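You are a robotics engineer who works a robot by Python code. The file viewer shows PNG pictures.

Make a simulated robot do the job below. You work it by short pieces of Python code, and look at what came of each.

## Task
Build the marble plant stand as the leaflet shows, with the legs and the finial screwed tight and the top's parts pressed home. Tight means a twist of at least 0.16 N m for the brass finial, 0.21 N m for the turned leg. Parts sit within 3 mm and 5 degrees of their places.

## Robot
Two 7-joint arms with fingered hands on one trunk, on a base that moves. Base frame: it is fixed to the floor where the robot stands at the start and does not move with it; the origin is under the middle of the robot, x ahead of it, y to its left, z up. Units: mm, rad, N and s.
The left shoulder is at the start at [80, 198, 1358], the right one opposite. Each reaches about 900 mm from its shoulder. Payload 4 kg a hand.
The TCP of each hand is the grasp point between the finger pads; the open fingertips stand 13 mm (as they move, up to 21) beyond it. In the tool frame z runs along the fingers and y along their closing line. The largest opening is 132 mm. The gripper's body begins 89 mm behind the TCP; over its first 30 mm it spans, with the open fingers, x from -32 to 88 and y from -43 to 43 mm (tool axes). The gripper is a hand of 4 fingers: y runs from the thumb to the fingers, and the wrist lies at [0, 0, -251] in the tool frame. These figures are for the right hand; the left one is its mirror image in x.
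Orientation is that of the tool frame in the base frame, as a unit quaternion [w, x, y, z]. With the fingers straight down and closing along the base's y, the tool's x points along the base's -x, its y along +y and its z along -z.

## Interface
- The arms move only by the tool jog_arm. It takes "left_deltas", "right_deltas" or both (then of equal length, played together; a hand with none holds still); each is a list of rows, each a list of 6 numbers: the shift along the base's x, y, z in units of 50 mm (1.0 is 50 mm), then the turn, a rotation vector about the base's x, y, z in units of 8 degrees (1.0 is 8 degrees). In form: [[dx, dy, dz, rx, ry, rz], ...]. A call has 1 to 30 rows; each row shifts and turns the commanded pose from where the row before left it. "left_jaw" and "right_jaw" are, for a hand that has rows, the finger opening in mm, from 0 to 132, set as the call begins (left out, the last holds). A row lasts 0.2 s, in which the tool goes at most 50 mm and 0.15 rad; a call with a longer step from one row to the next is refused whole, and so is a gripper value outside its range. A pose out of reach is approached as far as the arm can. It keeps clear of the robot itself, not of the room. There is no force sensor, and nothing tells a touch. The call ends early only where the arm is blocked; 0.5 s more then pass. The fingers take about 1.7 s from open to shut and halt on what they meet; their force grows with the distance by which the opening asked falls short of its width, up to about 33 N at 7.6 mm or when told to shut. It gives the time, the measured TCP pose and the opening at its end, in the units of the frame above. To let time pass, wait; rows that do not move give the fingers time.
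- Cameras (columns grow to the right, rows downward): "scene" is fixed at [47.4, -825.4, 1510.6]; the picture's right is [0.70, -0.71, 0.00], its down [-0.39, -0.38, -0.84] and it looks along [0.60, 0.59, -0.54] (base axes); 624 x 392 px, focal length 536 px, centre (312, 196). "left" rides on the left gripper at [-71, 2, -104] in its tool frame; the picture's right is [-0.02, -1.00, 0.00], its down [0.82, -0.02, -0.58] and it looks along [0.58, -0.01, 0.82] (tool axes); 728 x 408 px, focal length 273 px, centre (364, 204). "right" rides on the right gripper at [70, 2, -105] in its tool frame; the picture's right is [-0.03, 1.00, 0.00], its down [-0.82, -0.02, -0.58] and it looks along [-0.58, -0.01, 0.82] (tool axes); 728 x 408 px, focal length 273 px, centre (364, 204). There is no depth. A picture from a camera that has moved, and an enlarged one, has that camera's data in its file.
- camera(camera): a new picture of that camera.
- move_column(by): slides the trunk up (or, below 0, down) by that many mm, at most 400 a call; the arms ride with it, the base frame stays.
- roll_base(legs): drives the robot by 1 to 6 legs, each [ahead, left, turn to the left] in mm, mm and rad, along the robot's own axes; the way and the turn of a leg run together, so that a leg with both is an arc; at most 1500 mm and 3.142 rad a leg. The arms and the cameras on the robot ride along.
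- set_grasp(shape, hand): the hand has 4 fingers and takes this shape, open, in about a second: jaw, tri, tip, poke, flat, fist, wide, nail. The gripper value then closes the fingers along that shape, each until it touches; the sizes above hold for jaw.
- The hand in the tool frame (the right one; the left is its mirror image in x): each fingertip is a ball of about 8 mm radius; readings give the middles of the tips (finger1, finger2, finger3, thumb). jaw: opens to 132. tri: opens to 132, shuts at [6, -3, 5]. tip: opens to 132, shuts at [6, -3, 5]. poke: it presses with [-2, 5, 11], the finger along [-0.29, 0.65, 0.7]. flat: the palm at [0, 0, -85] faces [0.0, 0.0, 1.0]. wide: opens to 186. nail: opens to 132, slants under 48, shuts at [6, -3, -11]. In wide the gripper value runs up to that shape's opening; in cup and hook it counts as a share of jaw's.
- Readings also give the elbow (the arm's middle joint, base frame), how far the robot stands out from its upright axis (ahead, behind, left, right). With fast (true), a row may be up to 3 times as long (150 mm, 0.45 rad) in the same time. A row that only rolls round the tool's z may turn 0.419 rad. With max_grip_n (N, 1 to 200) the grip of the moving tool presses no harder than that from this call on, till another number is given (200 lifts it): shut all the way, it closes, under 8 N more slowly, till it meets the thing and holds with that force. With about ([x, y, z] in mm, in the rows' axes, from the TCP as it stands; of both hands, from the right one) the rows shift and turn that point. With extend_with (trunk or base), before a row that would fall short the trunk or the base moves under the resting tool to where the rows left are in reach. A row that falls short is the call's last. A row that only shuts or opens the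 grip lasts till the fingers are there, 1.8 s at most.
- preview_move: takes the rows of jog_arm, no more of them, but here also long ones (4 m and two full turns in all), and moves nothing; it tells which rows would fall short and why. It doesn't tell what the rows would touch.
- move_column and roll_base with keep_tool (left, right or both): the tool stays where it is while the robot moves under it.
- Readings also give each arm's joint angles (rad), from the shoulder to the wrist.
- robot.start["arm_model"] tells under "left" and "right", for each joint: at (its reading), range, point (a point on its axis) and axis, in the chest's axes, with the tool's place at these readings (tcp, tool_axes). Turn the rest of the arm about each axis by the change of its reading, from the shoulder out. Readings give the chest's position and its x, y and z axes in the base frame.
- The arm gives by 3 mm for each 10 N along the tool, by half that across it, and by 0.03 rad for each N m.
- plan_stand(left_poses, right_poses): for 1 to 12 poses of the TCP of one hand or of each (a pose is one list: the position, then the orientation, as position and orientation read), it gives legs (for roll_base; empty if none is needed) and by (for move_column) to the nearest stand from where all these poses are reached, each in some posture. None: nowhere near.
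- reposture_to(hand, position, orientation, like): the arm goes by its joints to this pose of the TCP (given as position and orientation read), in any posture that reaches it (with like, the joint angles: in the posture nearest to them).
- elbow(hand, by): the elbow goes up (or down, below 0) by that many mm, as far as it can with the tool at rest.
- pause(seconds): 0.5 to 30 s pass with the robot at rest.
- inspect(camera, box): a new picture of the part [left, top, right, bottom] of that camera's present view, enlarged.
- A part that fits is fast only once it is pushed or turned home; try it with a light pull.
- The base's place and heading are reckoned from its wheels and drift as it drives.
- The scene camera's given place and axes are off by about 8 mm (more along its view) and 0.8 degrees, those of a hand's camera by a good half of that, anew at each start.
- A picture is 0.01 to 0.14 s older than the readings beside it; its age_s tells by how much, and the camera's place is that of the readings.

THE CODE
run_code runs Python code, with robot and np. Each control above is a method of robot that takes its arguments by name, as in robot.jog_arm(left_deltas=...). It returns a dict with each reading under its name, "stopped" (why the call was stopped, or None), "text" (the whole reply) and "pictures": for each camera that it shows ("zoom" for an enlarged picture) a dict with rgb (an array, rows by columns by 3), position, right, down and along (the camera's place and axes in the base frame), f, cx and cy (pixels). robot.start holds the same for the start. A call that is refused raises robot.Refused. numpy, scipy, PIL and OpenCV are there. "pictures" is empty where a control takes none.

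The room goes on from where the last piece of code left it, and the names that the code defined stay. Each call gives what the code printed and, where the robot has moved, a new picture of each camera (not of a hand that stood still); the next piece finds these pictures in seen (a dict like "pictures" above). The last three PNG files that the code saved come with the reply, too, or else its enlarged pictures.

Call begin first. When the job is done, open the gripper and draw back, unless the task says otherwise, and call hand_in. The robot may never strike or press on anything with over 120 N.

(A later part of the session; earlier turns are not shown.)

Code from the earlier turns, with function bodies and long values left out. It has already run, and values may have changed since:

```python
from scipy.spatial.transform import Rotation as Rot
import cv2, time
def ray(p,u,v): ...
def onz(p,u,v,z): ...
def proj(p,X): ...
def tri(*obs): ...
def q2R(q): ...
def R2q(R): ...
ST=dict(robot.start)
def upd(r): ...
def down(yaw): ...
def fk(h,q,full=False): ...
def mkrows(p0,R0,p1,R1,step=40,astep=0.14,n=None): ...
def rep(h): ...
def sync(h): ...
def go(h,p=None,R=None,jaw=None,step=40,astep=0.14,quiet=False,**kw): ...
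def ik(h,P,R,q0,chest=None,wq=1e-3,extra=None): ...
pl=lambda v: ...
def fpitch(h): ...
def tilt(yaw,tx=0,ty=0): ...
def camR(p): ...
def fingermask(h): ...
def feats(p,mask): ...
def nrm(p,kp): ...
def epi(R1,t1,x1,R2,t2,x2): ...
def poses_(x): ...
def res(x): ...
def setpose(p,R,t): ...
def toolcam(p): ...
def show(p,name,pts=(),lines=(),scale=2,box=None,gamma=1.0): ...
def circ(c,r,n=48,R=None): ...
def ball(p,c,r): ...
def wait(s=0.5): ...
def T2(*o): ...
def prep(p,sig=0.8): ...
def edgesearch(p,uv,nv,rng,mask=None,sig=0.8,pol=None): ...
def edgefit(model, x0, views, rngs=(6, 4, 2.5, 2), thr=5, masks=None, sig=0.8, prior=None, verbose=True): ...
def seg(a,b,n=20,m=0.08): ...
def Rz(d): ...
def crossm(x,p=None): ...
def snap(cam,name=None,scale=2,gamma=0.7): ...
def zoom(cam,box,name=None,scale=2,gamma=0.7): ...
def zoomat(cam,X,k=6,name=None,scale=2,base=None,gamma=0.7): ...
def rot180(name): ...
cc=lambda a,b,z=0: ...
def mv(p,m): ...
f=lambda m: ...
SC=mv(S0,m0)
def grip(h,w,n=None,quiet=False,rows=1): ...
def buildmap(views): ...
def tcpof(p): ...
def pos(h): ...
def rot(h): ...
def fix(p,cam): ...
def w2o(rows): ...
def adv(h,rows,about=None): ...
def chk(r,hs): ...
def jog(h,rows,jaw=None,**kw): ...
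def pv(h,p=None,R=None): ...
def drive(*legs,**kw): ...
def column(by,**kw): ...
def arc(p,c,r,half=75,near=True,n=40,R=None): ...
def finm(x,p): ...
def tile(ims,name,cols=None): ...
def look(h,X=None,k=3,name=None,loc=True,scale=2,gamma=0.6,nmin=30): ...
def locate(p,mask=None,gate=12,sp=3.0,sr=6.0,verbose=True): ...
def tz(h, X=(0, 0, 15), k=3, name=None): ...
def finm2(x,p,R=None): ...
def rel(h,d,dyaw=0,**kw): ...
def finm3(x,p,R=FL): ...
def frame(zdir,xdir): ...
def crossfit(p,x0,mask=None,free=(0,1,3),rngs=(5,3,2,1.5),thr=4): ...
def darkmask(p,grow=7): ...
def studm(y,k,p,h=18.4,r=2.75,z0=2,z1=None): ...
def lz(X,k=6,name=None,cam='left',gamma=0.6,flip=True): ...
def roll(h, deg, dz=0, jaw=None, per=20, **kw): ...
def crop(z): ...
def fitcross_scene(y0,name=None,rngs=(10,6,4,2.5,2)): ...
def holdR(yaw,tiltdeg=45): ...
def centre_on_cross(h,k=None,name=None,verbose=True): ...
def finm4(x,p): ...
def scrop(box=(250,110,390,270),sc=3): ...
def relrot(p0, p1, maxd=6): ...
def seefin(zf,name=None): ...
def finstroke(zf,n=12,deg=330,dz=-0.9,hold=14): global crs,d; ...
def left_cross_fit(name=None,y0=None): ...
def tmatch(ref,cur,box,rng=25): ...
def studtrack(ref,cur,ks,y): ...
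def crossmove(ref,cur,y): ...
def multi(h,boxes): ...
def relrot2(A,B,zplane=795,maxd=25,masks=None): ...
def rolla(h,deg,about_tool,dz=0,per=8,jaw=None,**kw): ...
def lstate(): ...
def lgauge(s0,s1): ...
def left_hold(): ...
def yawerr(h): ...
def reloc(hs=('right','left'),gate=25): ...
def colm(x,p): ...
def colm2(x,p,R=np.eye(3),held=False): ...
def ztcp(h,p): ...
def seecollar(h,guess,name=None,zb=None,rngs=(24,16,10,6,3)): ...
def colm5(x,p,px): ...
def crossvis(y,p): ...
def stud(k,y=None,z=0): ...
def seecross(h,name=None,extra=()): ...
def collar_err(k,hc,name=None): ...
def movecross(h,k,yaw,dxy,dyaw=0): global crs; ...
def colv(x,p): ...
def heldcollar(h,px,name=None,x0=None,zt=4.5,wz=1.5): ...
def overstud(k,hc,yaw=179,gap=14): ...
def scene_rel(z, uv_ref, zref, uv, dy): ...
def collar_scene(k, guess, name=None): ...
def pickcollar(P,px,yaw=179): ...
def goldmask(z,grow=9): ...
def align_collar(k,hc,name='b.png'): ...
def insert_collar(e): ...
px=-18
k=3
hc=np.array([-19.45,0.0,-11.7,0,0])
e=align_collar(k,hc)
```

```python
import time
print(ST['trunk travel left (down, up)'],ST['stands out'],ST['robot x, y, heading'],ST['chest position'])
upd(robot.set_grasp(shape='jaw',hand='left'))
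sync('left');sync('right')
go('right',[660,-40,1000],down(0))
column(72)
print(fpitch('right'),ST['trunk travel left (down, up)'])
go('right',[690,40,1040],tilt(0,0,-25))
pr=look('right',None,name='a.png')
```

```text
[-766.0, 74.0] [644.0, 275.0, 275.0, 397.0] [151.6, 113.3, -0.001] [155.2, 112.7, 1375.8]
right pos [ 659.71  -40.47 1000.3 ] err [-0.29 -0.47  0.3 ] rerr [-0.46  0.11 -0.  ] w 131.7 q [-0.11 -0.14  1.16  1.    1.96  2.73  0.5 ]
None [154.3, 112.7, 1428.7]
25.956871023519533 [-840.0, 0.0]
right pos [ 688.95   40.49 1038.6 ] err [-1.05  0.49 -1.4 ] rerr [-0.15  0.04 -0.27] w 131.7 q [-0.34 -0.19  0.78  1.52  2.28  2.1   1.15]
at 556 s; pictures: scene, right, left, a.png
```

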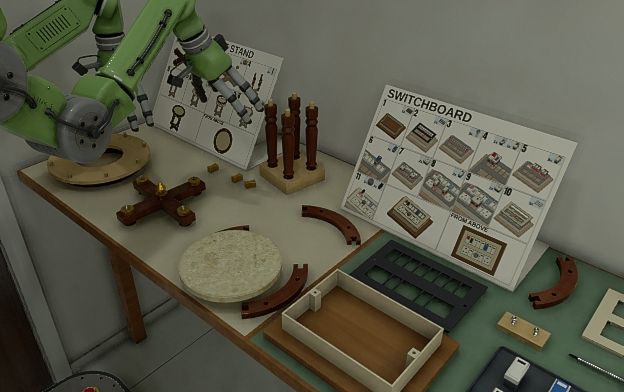

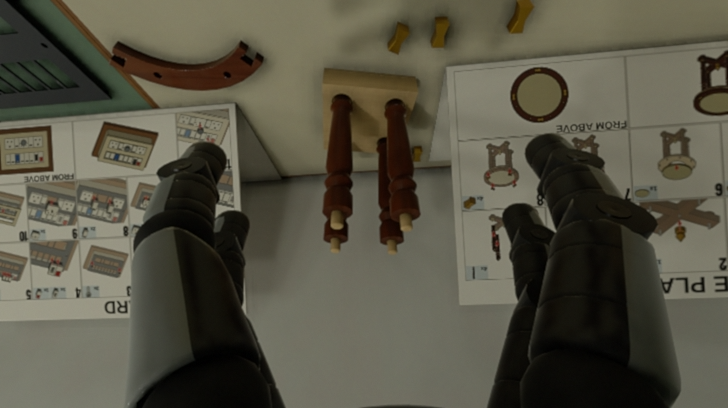

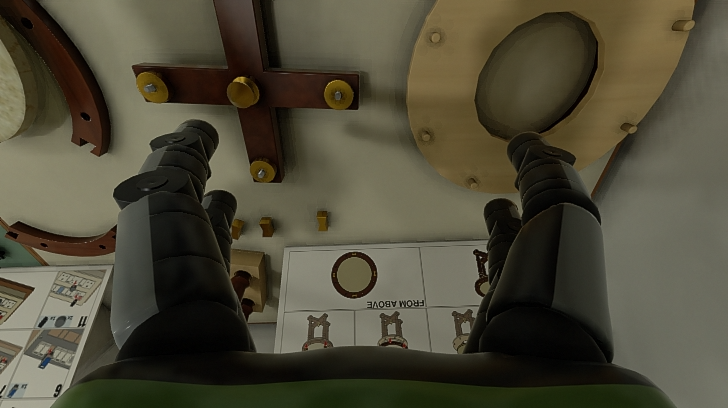

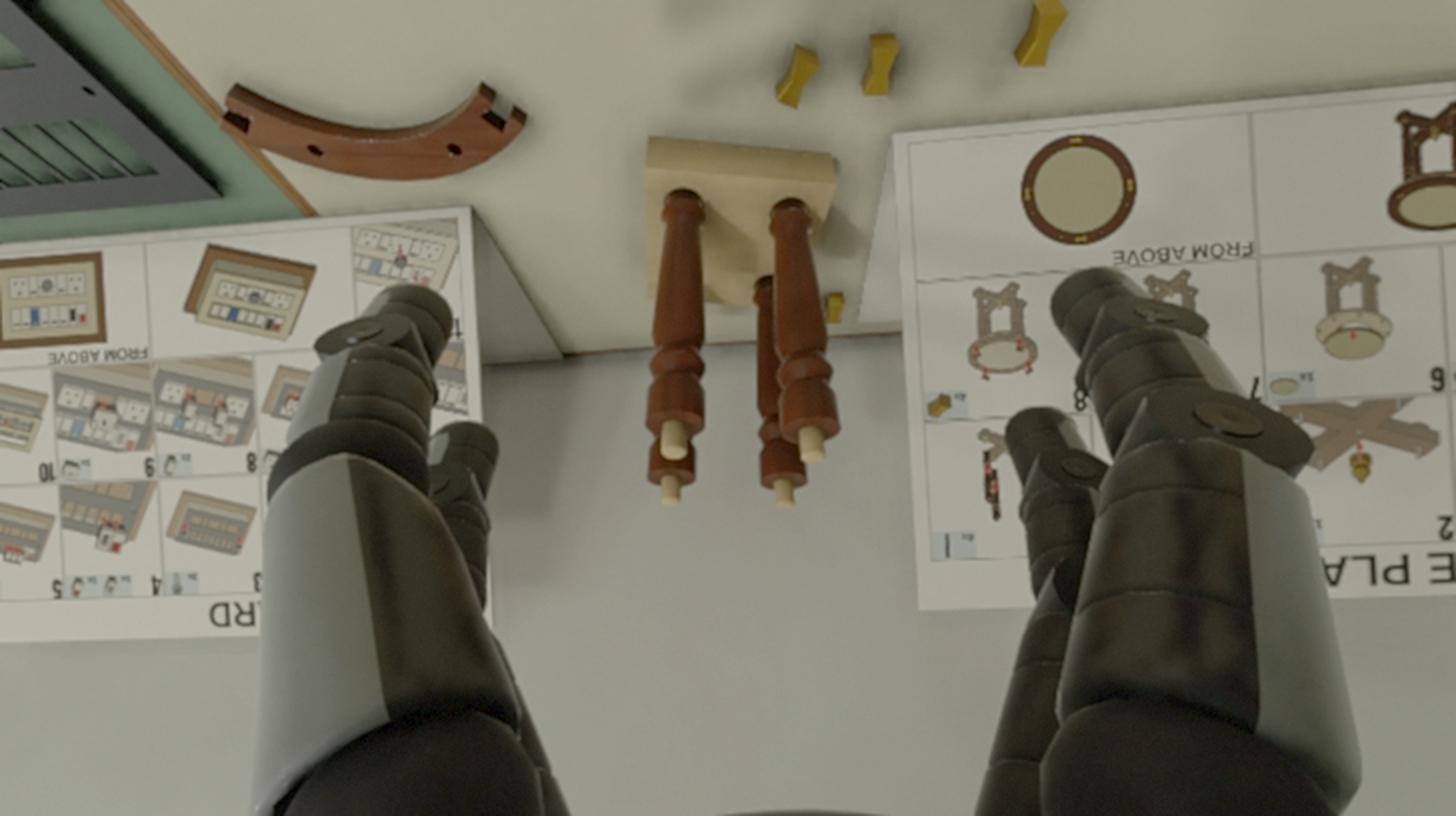

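```python
zr=look('right',np.array([865,45,975]),5,'a.png')
zr2=look('right',np.array([850,45,880]),2.5,None)
zs=zoomat('scene',np.array([865,45,965]),6,'b.png',base=SC)
zs2=zoomat('scene',np.array([850,45,850]),6,'c.png',base=SC)
print(zr['full'].get('inl'))
print('leaflet top corners',tri((pr,459,305),(SC,283,57)),tri((pr,245,317),(SC,387,85)))
```

```text
133
leaflet top corners (array([ 940.37,  147.52, 1047.94]), array([1.79, 1.79])) (array([ 988.46, -141.64, 1048.43]), array([1.13, 1.13]))
at 556 s; pictures: a.png, b.png, c.png
```

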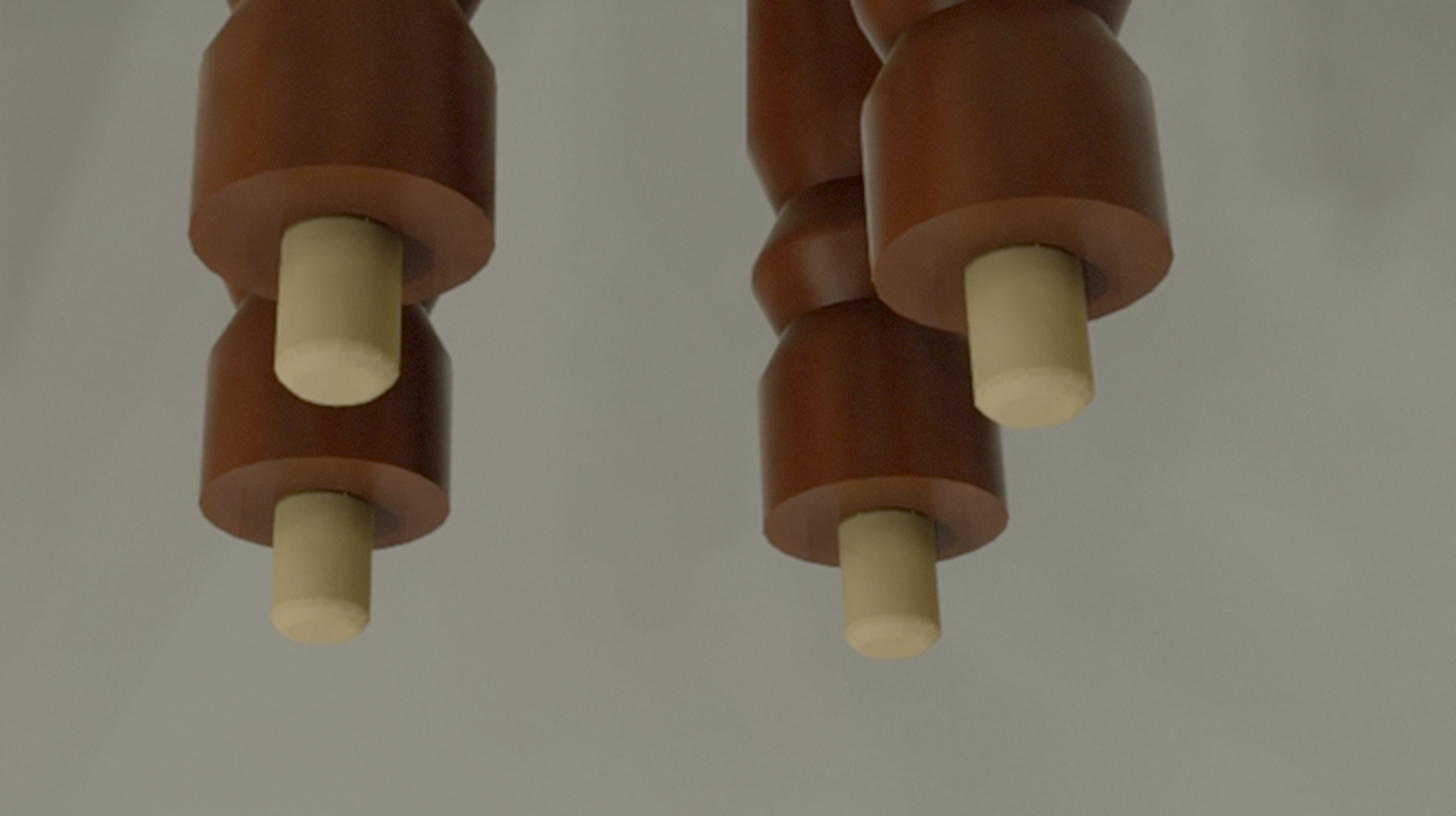

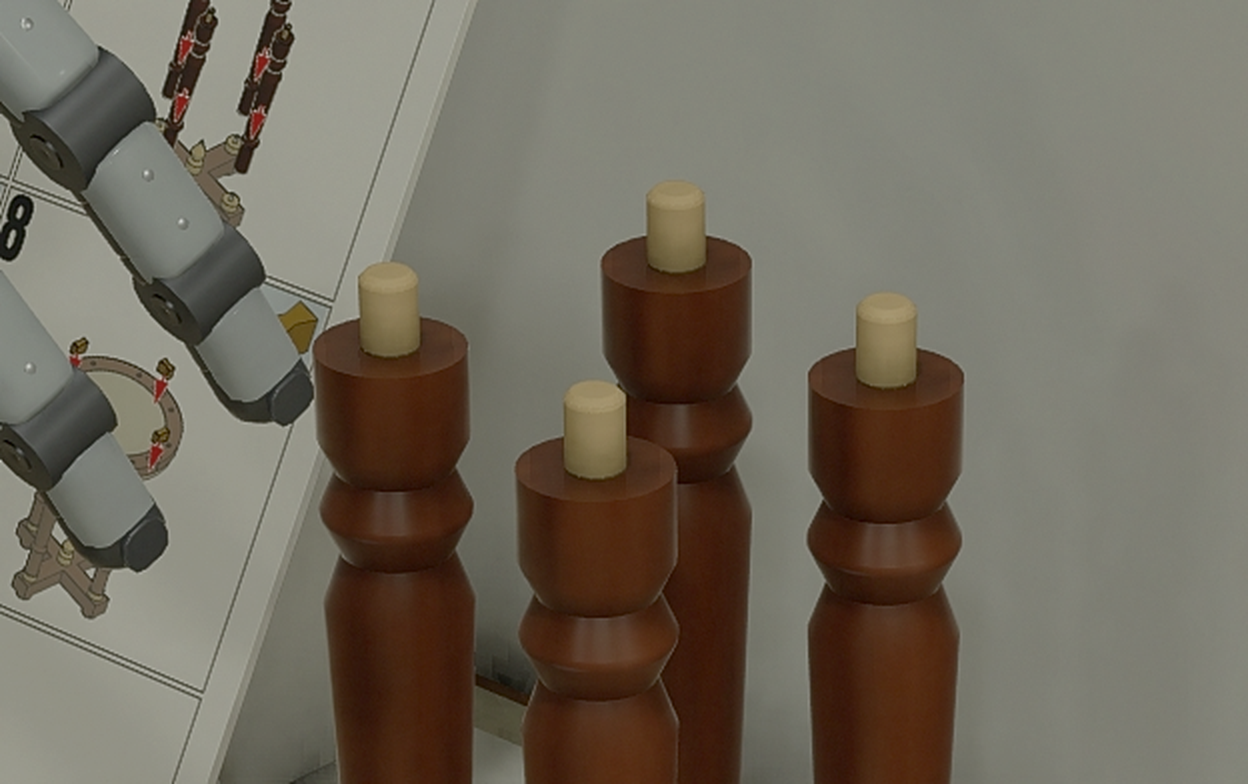

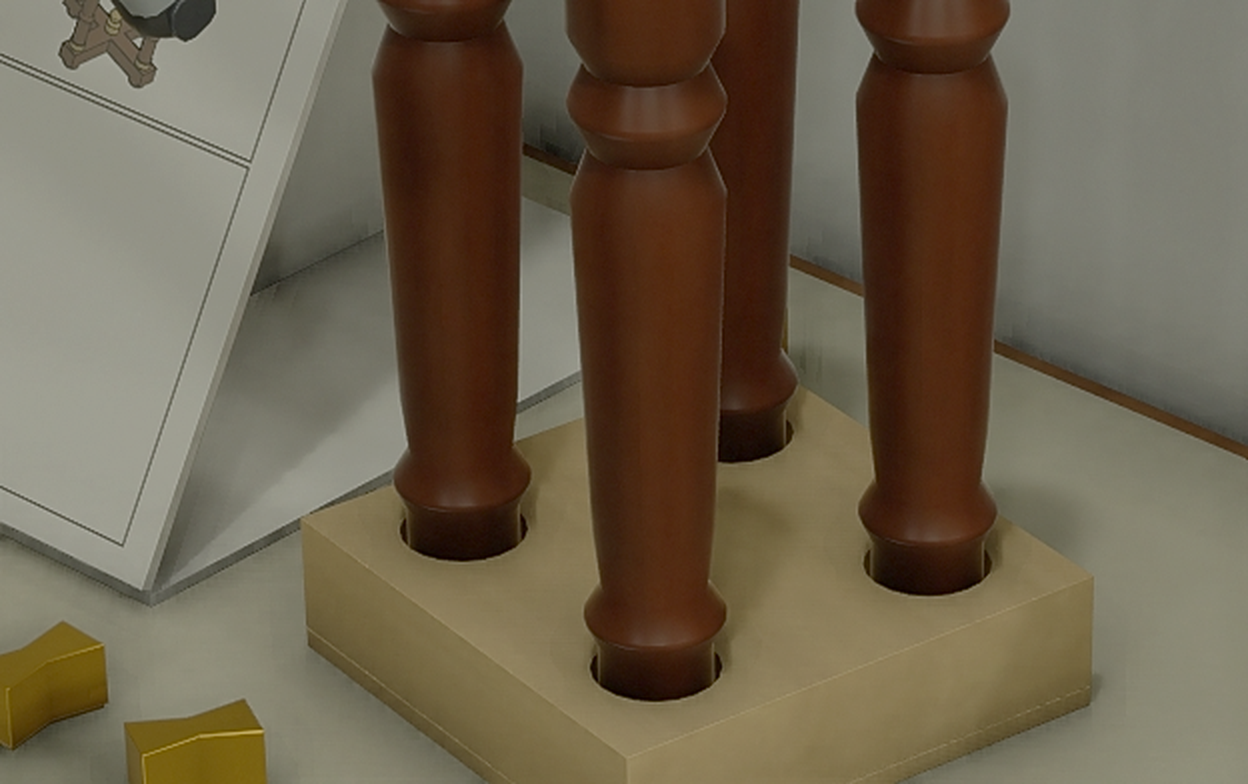

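```python
obs={'A':((1022,259),(391,346)),'B':((343,234),(596,468)),'C':((886,522),(677,263)),'D':((324,502),(886,378))}
LEG={}
def legtop(x,p,R=np.eye(3)):
    c=np.array(x[:3]);r=x[3] if len(x)>3 else LR
    d=c-p['position'];ax=R@[0,0,1];n=np.cross(d,ax);n/=np.linalg.norm(n)
    out=[arc(p,c,r,50,near=False,n=20,R=R),arc(p,c,r,70,R=R)]
    out+=[seg(c+s*r*n-2*ax,c+s*r*n-15*ax,14,0) for s in(-1,1)]
    rd=x[4] if len(x)>4 else DR
    out+=[seg(c+s*rd*n+2*ax,c+s*rd*n+12*ax,12,0) for s in(-1,1)]
    return out
for n,(a,b) in obs.items():
    X,e=tri((zr,a[0]/2,a[1]/2),(zs,b[0]/2,b[1]/2))
    x=edgefit(legtop,np.r_[X,13,5],[zr,zs],rngs=(6,4,2.5,2),thr=3);LEG[n]=x;print(n,X,e)
show(zs,'b.png',lines=sum([legtop(x,zs) for x in LEG.values()],[]),gamma=.6)
# profile from the scene picture for leg B
xB=LEG['B']
def zr_of(p,c,u,v):
    o,d=ray(p,u/2,v/2);dh=c[:2]-o[:2];t=(dh@d[:2])/(d[:2]@d[:2]);P=o+d*t;return round(P[2]-c[2],1),round(np.linalg.norm(P[:2]-c[:2]),1)
print('dowel top',zr_of(zs,xB,594,392),zr_of(zs,xB,565,400))
for uv in[(519,560),(540,597),(520,635),(545,678),(523,722)]:print(zr_of(zs,xB,*uv))
for uv in[(572,190),(586,480),(600,580),(584,612),(598,640),(598,675),(591,668)]:print(zr_of(zs2,xB,*uv))
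print(onz(zs2,628/2,755/2,810),onz(zs2,1092/2,705/2,780.5),onz(zs2,1092/2,576/2,810),onz(zs2,1092/2,690/2,784.5))
```

```text
fit [829.5   74.62 976.2   15.36   5.93] n 203 med 0.25
A [829.77  74.86 975.53] [0.58 0.58]
fit [820.36   5.75 975.93  15.34   6.05] n 201 med 0.41
B [820.23   5.87 975.76] [0.49 0.49]
fit [899.19  65.09 975.9   15.23   5.88] n 201 med 0.23
C [899.35  65.22 975.72] [0.25 0.25]
fit [889.47  -4.01 975.91  15.23   5.95] n 192 med 0.23
D [889.38  -4.01 975.85] [0.54 0.54]
dowel top (np.float64(16.1), np.float64(0.3)) (np.float64(14.5), np.float64(5.8))
(np.float64(-18.8), np.float64(15.0))
(np.float64(-26.8), np.float64(11.1))
(np.float64(-34.9), np.float64(15.1))
(np.float64(-44.2), np.float64(10.4))
(np.float64(-53.8), np.float64(14.8))
(np.float64(-53.5), np.float64(14.6))
(np.float64(-118.7), np.float64(12.9))
(np.float64(-142.2), np.float64(10.4))
(np.float64(-149.7), np.float64(13.7))
(np.float64(-156.4), np.float64(11.0))
(np.float64(-164.8), np.float64(11.1))
(np.float64(-163.1), np.float64(12.5))
[796.81 -11.92 810.  ] [912.71 -32.35 780.5 ] [915.07 -28.98 810.  ] [912.34 -32.54 784.5 ]
at 556 s; pictures: b.png
```

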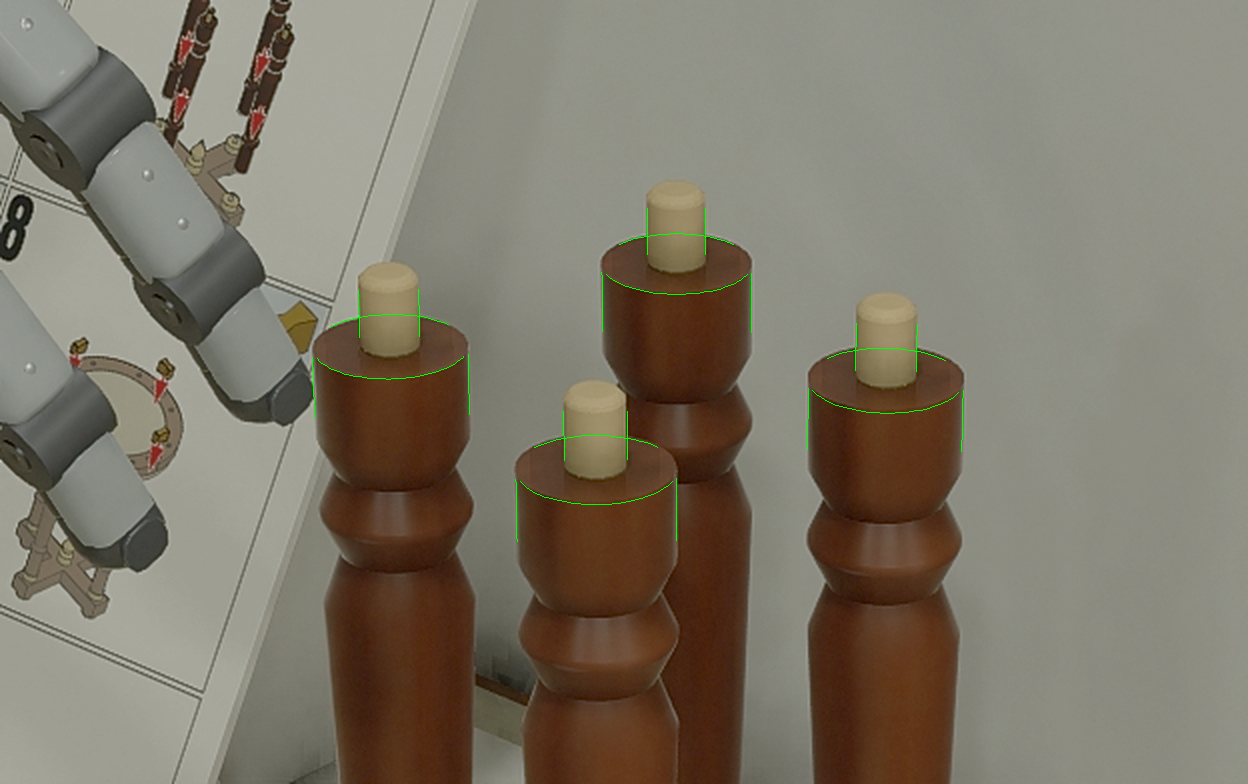

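```python
LR=15.3;DR=5.95;LL=191.5
go('right',[680,0,1040],down(-8))
drive([100,0,0])
reloc()
go('right',[LEG['B'][0],LEG['B'][1],1025],down(-8),jaw=50)
def seelegtop(h,c,name=None,zfix=True):
    b=snap(h);z=zoomat(h,np.array(c[:3])+[0,0,0],3,base=b);tp,tR=tcpof(z);z0=tp[2]+c[2]-ztcp(h,z)
    a=z['rgb'].astype(float);m=((a[...,0]>1.35*a[...,1])&(a[...,0]>14)).astype(np.uint8)
    m|=((a[...,2]<0.72*a[...,0])&(a[...,0]>70)).astype(np.uint8)
    mk=cv2.dilate(cv2.morphologyEx(m,cv2.MORPH_OPEN,np.ones((5,5),np.uint8)),np.ones((15,15),np.uint8))
    x=edgefit(legtop,[c[0],c[1],z0],[z],rngs=(22,14,8,5,3,2),thr=2.5,masks=[mk],prior=lambda x:[(x[2]-z0)*2])
    if name: show(z,name,lines=legtop(x,z),gamma=.6)
    return x-tp
d=seelegtop('right',LEG['B'],'a.png');print(d,fpitch('right'))
```

```text
right pos [ 677.43   -0.73 1038.5 ] err [-2.57 -0.73 -1.5 ] rerr [ 0.23 -0.02 -0.03] w 131.7 q [-0.18 -0.    1.    1.01  2.03  2.66  0.78]
None [250.0, 112.2, -0.001] [256.8, 112.2, 1424.6] [589.0, 275.0, 276.0, 277.0]
locate [-4.74 -0.93 -0.    1.3  -3.05 -2.1 ] inl 74 / 101
locate [-2.06 -1.12  1.9  -0.19  4.91  1.27] inl 61 / 76
OD 0.08109471127751029 [-5.98 -0.58  0.  ]
right pos [ 821.81    7.29 1025.9 ] err [1.45 1.54 0.9 ] rerr [ 0.11 -0.01  0.06] w 58.5 q [-0.18  0.24  0.76  0.94  2.15  2.52  0.9 ]
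fit [817.44   5.2  975.93] n 104 med 0.27
[ -3.56  -1.45 -48.79] 21.20003587715248
at 561 s; pictures: scene, right, left, a.png
```

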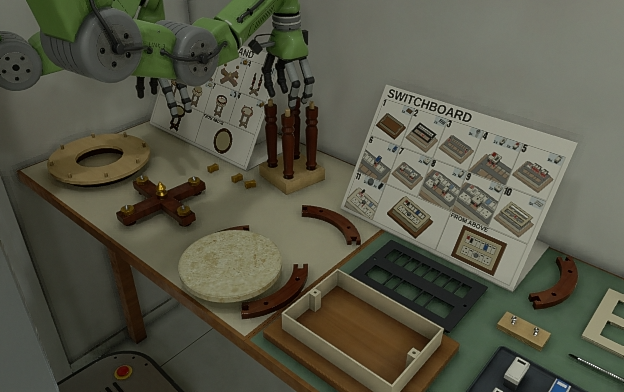

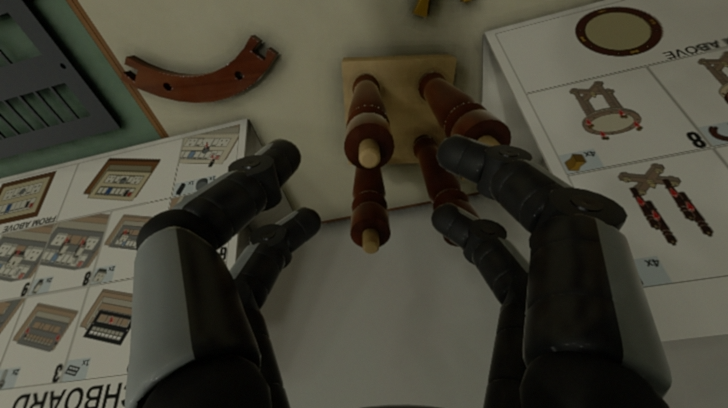

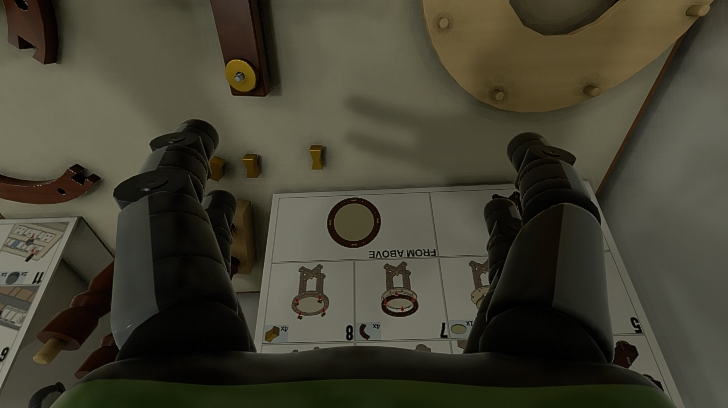

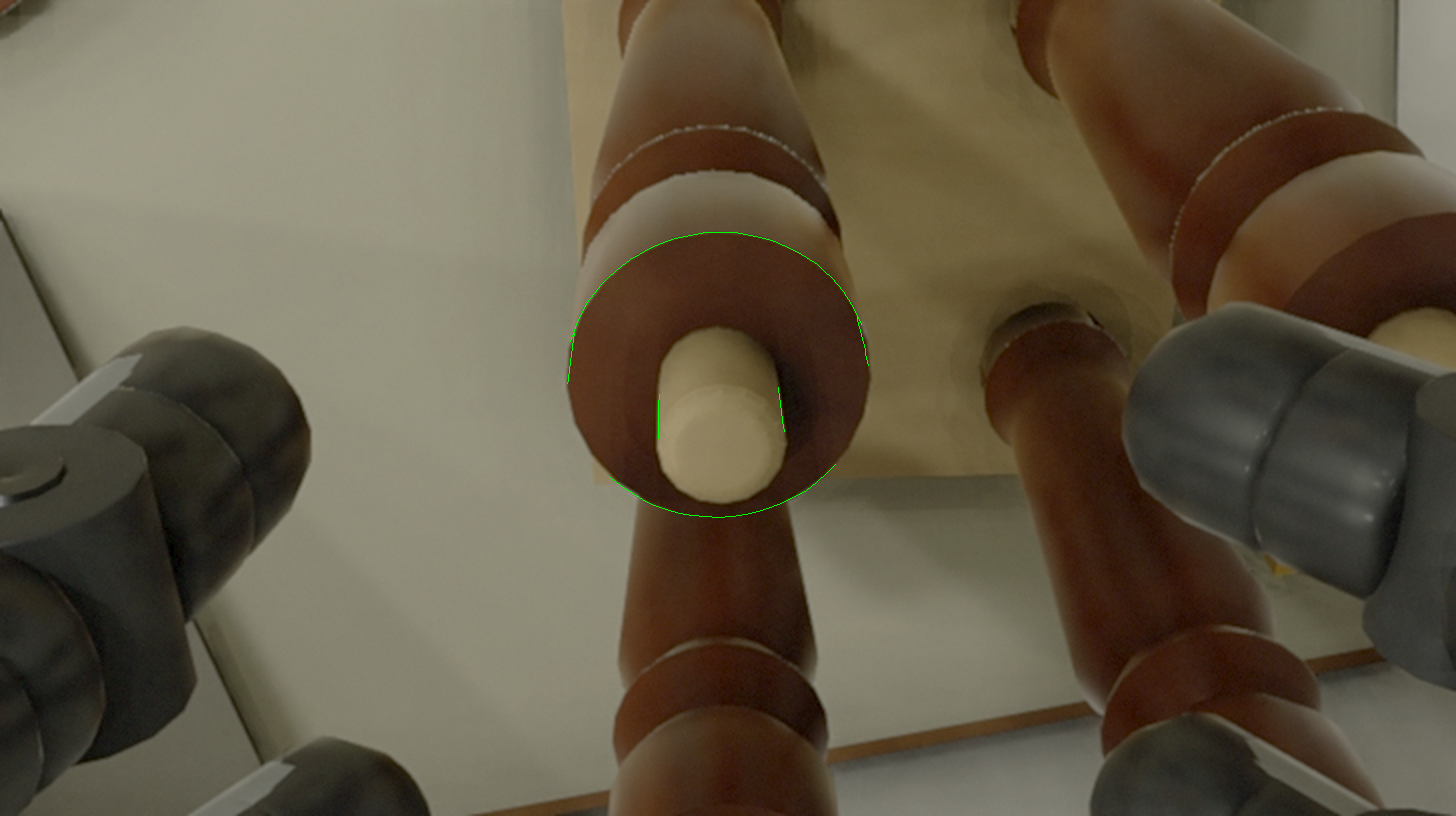

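```python
rel('right',d+[0,0,22],jaw=36,step=12,quiet=True);wait()
d=seelegtop('right',np.r_[pos('right')[:2],976],None);print(d)
rel('right',d+[0,0,-5],step=8)
d=seelegtop('right',np.r_[pos('right')[:2],976],'a.png');print(d)
```

```text
fit [817.89   5.35 976.49] n 91 med 0.26
[  0.56   0.27 -22.53]
right pos [816.11   6.19 971.2 ] err [-1.24  1.61  0.52] rerr [ 0.11 -0.01  0.06] w 35.0 q [-0.18  0.24  0.6   1.    2.28  2.33  1.03]
fit [818.14   4.92 975.11] n 89 med 0.24
[ 1.68 -1.13  4.1 ]
at 565 s; pictures: scene, right, a.png
```

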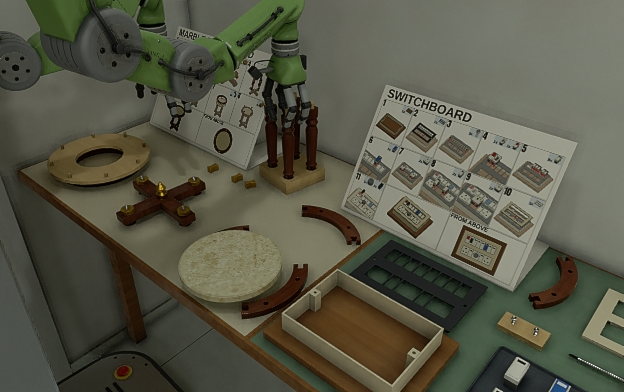

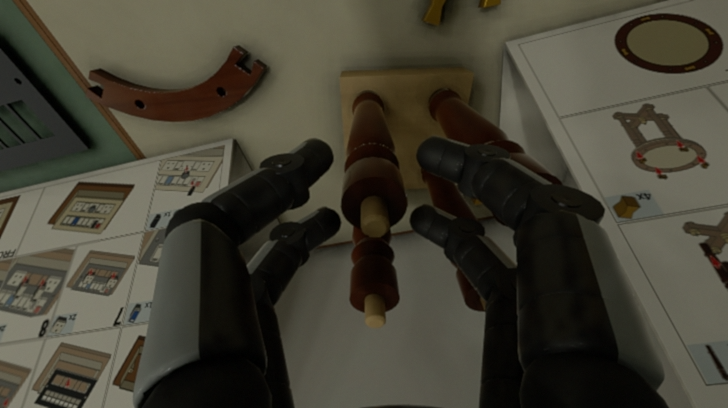

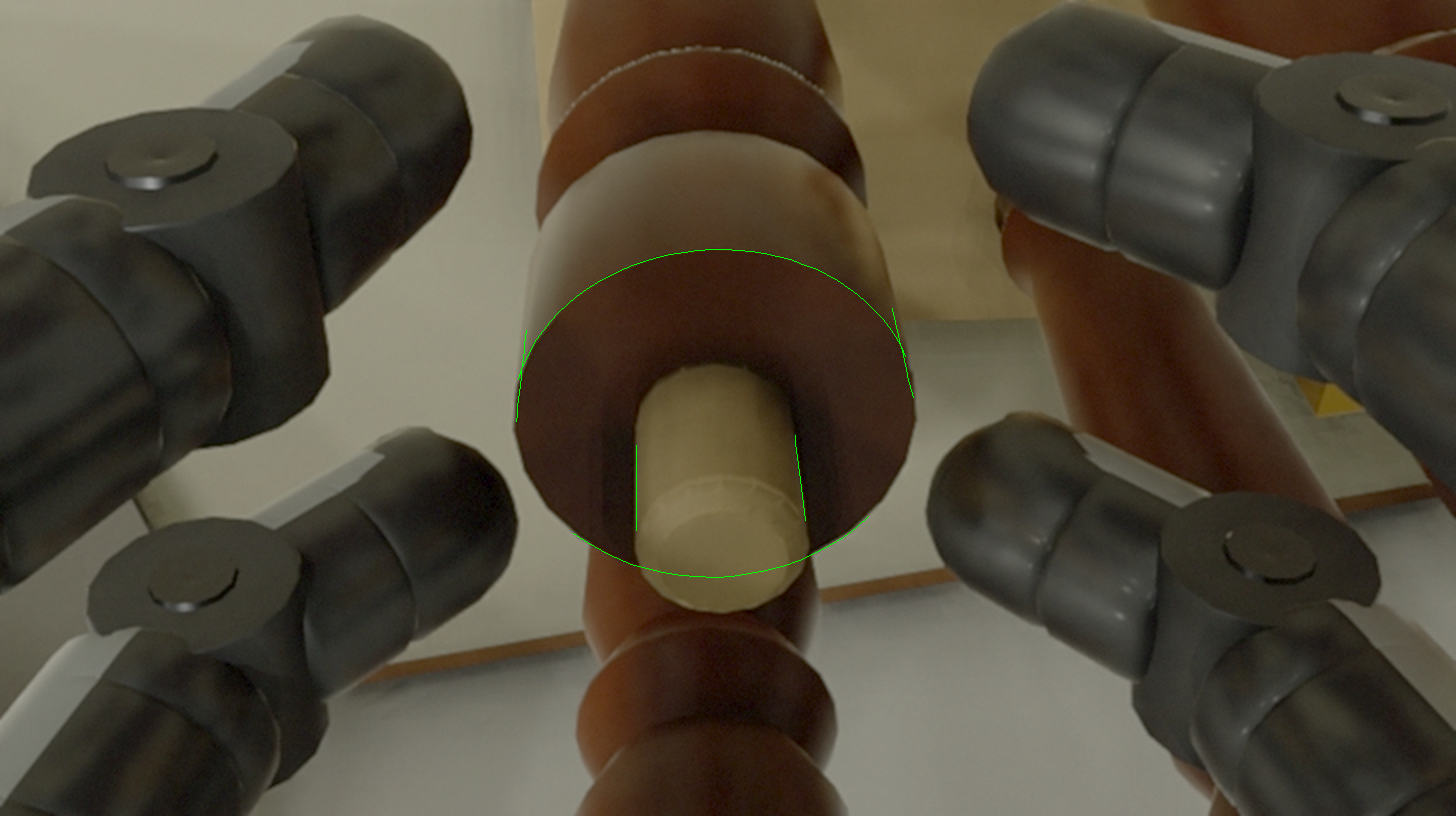

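```python
rel('right',[1.4,-1.1,-0.5],quiet=True)
grip('right',0,n=200);wait(1.5);print(ST['right_width'],ST['right_fingertips'])
FLIP=np.diag([1.,-1,-1])
def heldR(x): return Rot.from_euler('xy',x[3:5],degrees=True).as_matrix()@FLIP
def legbot(c,R,p,z0=2,z1=26,r=11.0):
    # c: centre of the leg's bottom face
    d=c-p['position'];ax=R@[0,0,1];n=np.cross(d,ax);n/=np.linalg.norm(n)
    return [arc(p,c,r,65,n=24,R=R)]+[seg(c+s*r*n+z0*ax,c+s*r*n+z1*ax,14,0) for s in(-1,1)]
def heldtop(name=None,x0=(0,0,-5),R=FLIP):
    z,t=tz('right',(0,0,-5),3.5)
    m=lambda x,p:[arc(p,np.array(x[:3]),LR,40,n=20,R=R),arc(p,np.array(x[:3]),LR,25,near=False,n=10,R=R),arc(p,np.array(x[:3]),DR,70,n=14,R=R),arc(p,np.array(x[:3]),LR,90,n=2,R=R)]+legtop(x[:3],p,R)[4:]+[arc(p,np.array(x[:3])+R@[0,0,14.3],DR,80,near=False,n=16,R=R)]
    x=edgefit(m,list(x0),[t],rngs=(16,10,6,3,2),thr=2.5,prior=lambda x:[x[0]*.3])
    if name: show(t,name,lines=m(x,t),gamma=.6)
    return x
ht=heldtop('a.png')
rel('right',[0,0,12],step=4);print(ST['right_width'],ST['right_fingertips'])
ht=heldtop('b.png')
```

```text
right w 2.4 [[17.6, 9.2, 3.6], [-18.1, 10.4, 5.5], [-18.0, -9.8, 4.9], [19.1, -4.6, 4.0]]
2.8 [[18.7, 9.0, 3.0], [-17.8, 1.9, 0.6], [-18.1, -8.3, 3.3], [20.8, -1.5, 1.6]]
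fit [-0.29 -1.74 -4.02] n 37 med 0.31
right pos [819.11   4.29 984.  ] err [0.36 0.81 1.82] rerr [ 0.11 -0.01  0.06] w 0.0 q [-0.18  0.24  0.63  1.    2.26  2.37  1.  ]
0.0 [[18.5, 8.8, 5.6], [-17.6, 4.9, 5.1], [-18.4, -8.7, 6.1], [21.0, -3.4, 5.1]]
fit [-0.15 -0.62 -5.16] n 27 med 0.31
at 569 s; pictures: scene, right, a.png, b.png
```

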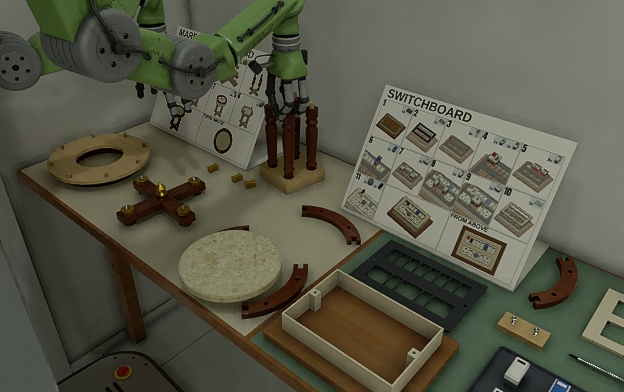

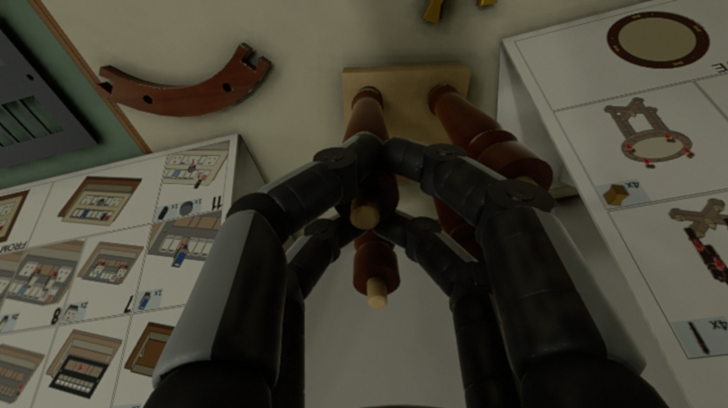

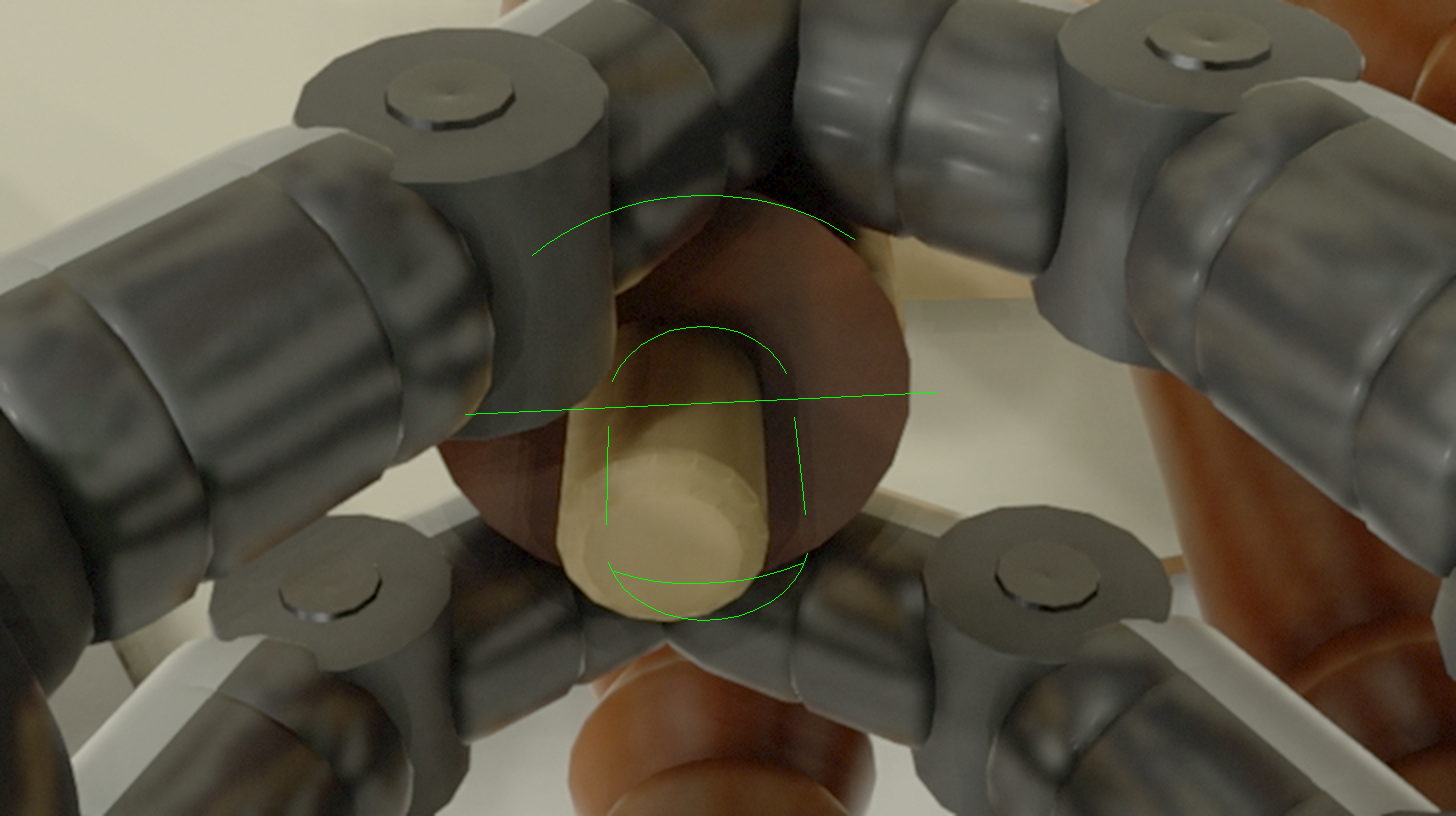

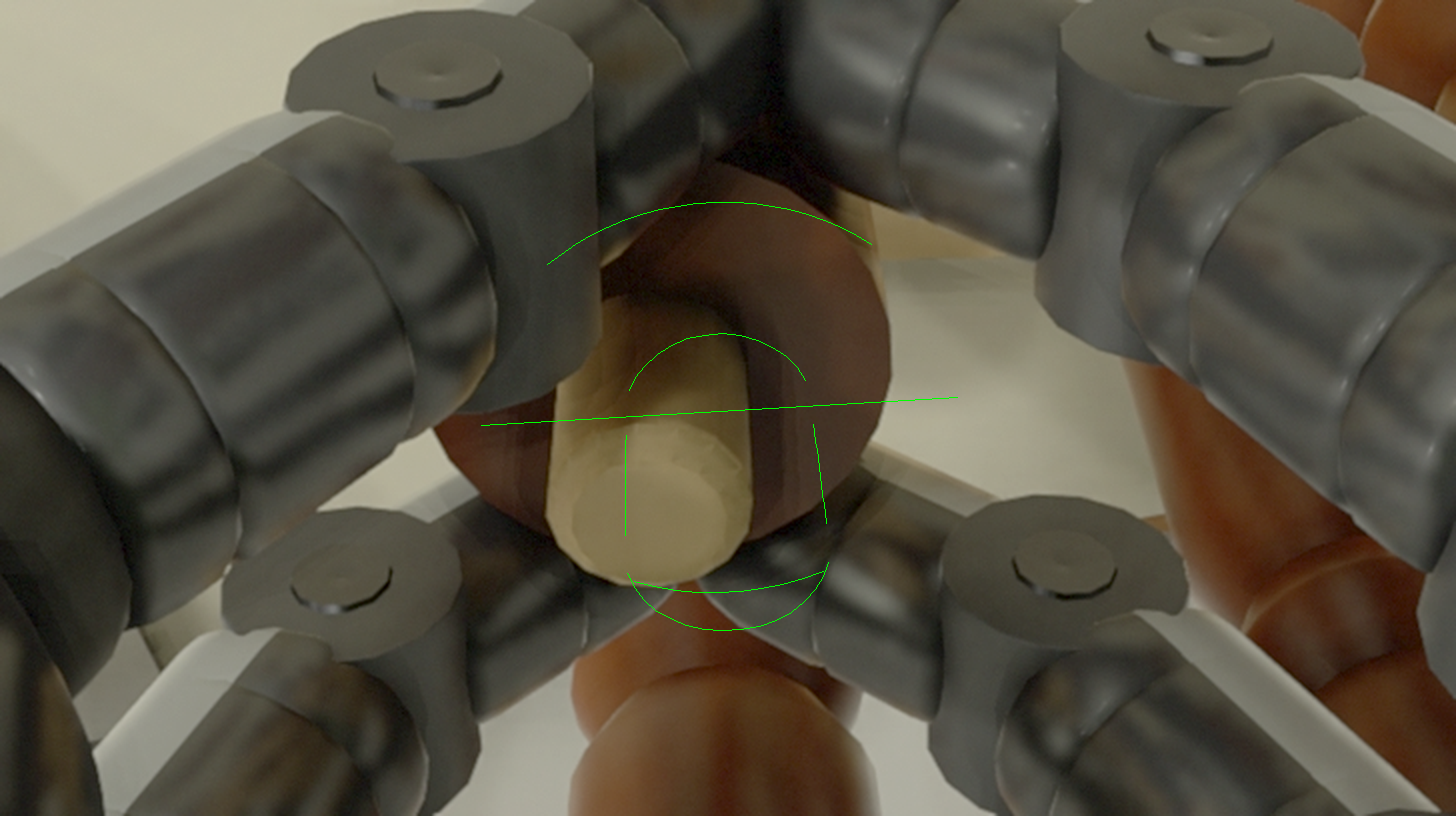

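```python
rel('right',[0,0,-11],step=4,quiet=True)
grip('right',30);wait(1)
d=seelegtop('right',np.r_[pos('right')[:2],976],'a.png');print(d)
rel('right',[d[0],d[1],d[2]-5],quiet=True)
grip('right',7);wait(1.5);print(ST['right_width'],ST['right_fingertips'])
ht=heldtop('b.png')
```

```text
right w 27.5 [[17.9, 12.4, 2.4], [-18.3, 12.2, 1.4], [-17.9, -17.9, 2.9], [19.5, -19.3, 3.4]]
fit [819.51   3.24 967.21] n 40 med 0.64
[ 2.29 -0.93 -3.87]
right w 10.9 [[18.1, 3.9, -0.1], [-18.0, 1.5, 1.0], [-18.1, -7.5, 0.7], [20.3, -5.5, 0.7]]
5.7 [[17.6, 7.7, 3.7], [-17.6, 8.4, 4.1], [-18.0, -8.1, 3.3], [19.8, -10.2, 5.4]]
fit [ 0.21  0.62 -5.26] n 53 med 0.49
at 576 s; pictures: scene, right, a.png, b.png
```

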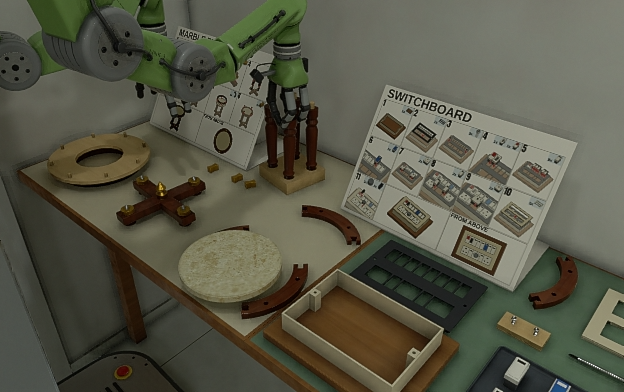

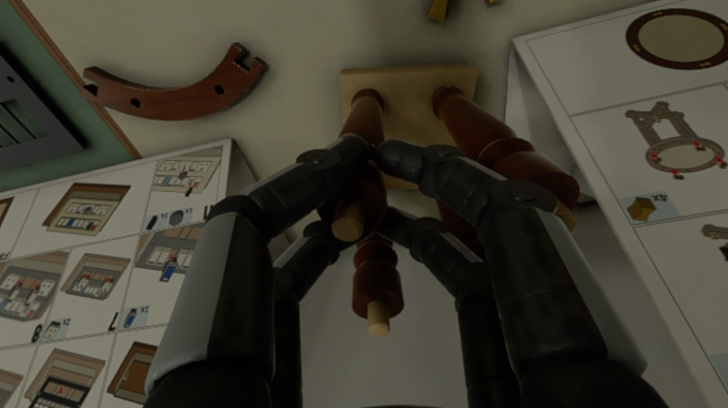

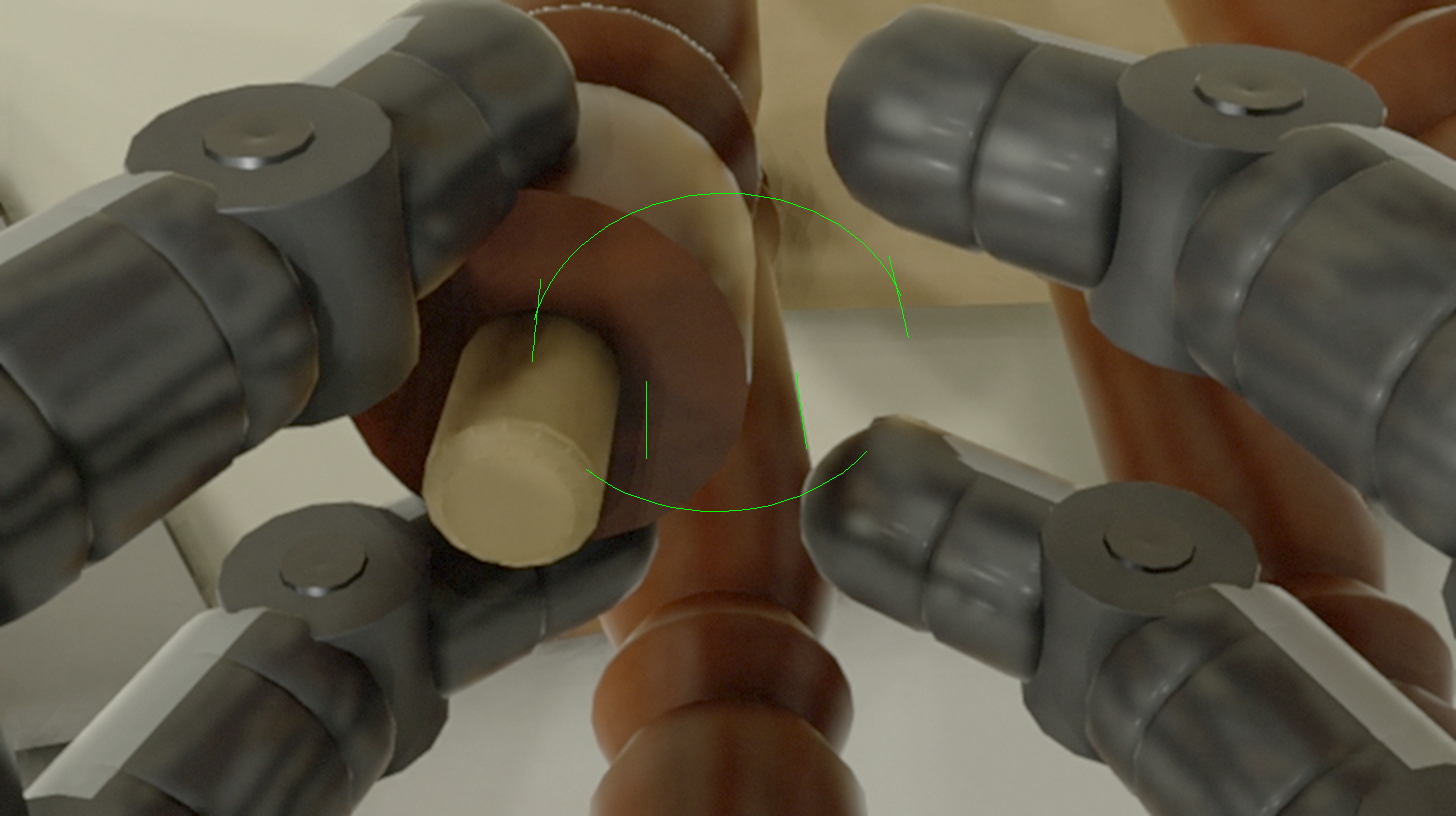

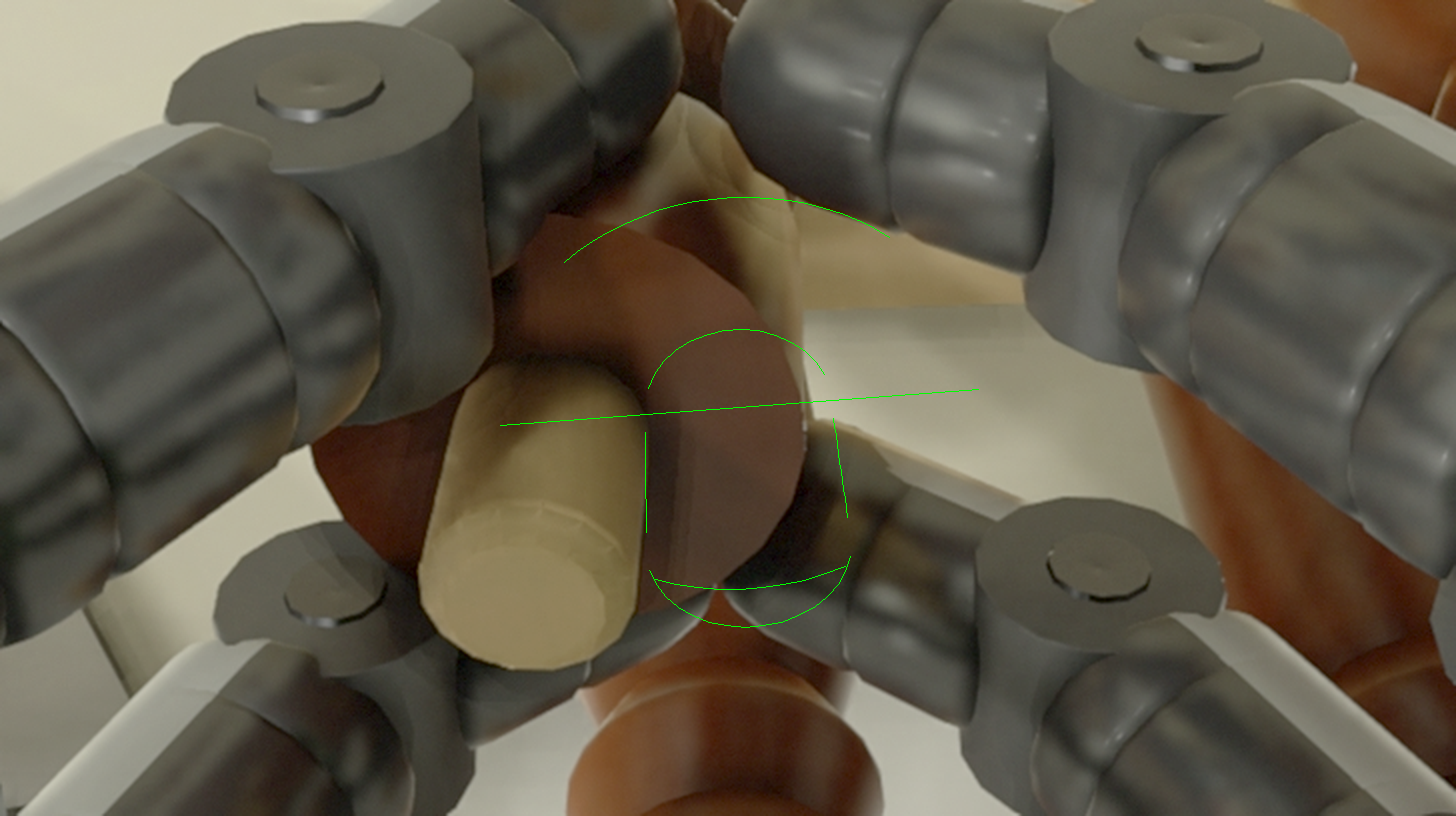

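```python
zs=zoomat('scene',np.array([820,5,965]),6,None,base=SC)
zs2=zoomat('scene',np.array([830,15,830]),6,None,base=SC)
show(zs,'a.png',lines=legtop(LEG['B'],zs),gamma=.6)
show(zs2,'b.png',lines=legbot(np.r_[LEG['B'][:2],784.5],np.eye(3),zs2,z0=28,z1=36),gamma=.6)
z,t=tz('right',(0,0,150),4,'c.png')
```

```text
at 576 s; pictures: a.png, b.png, c.png
```

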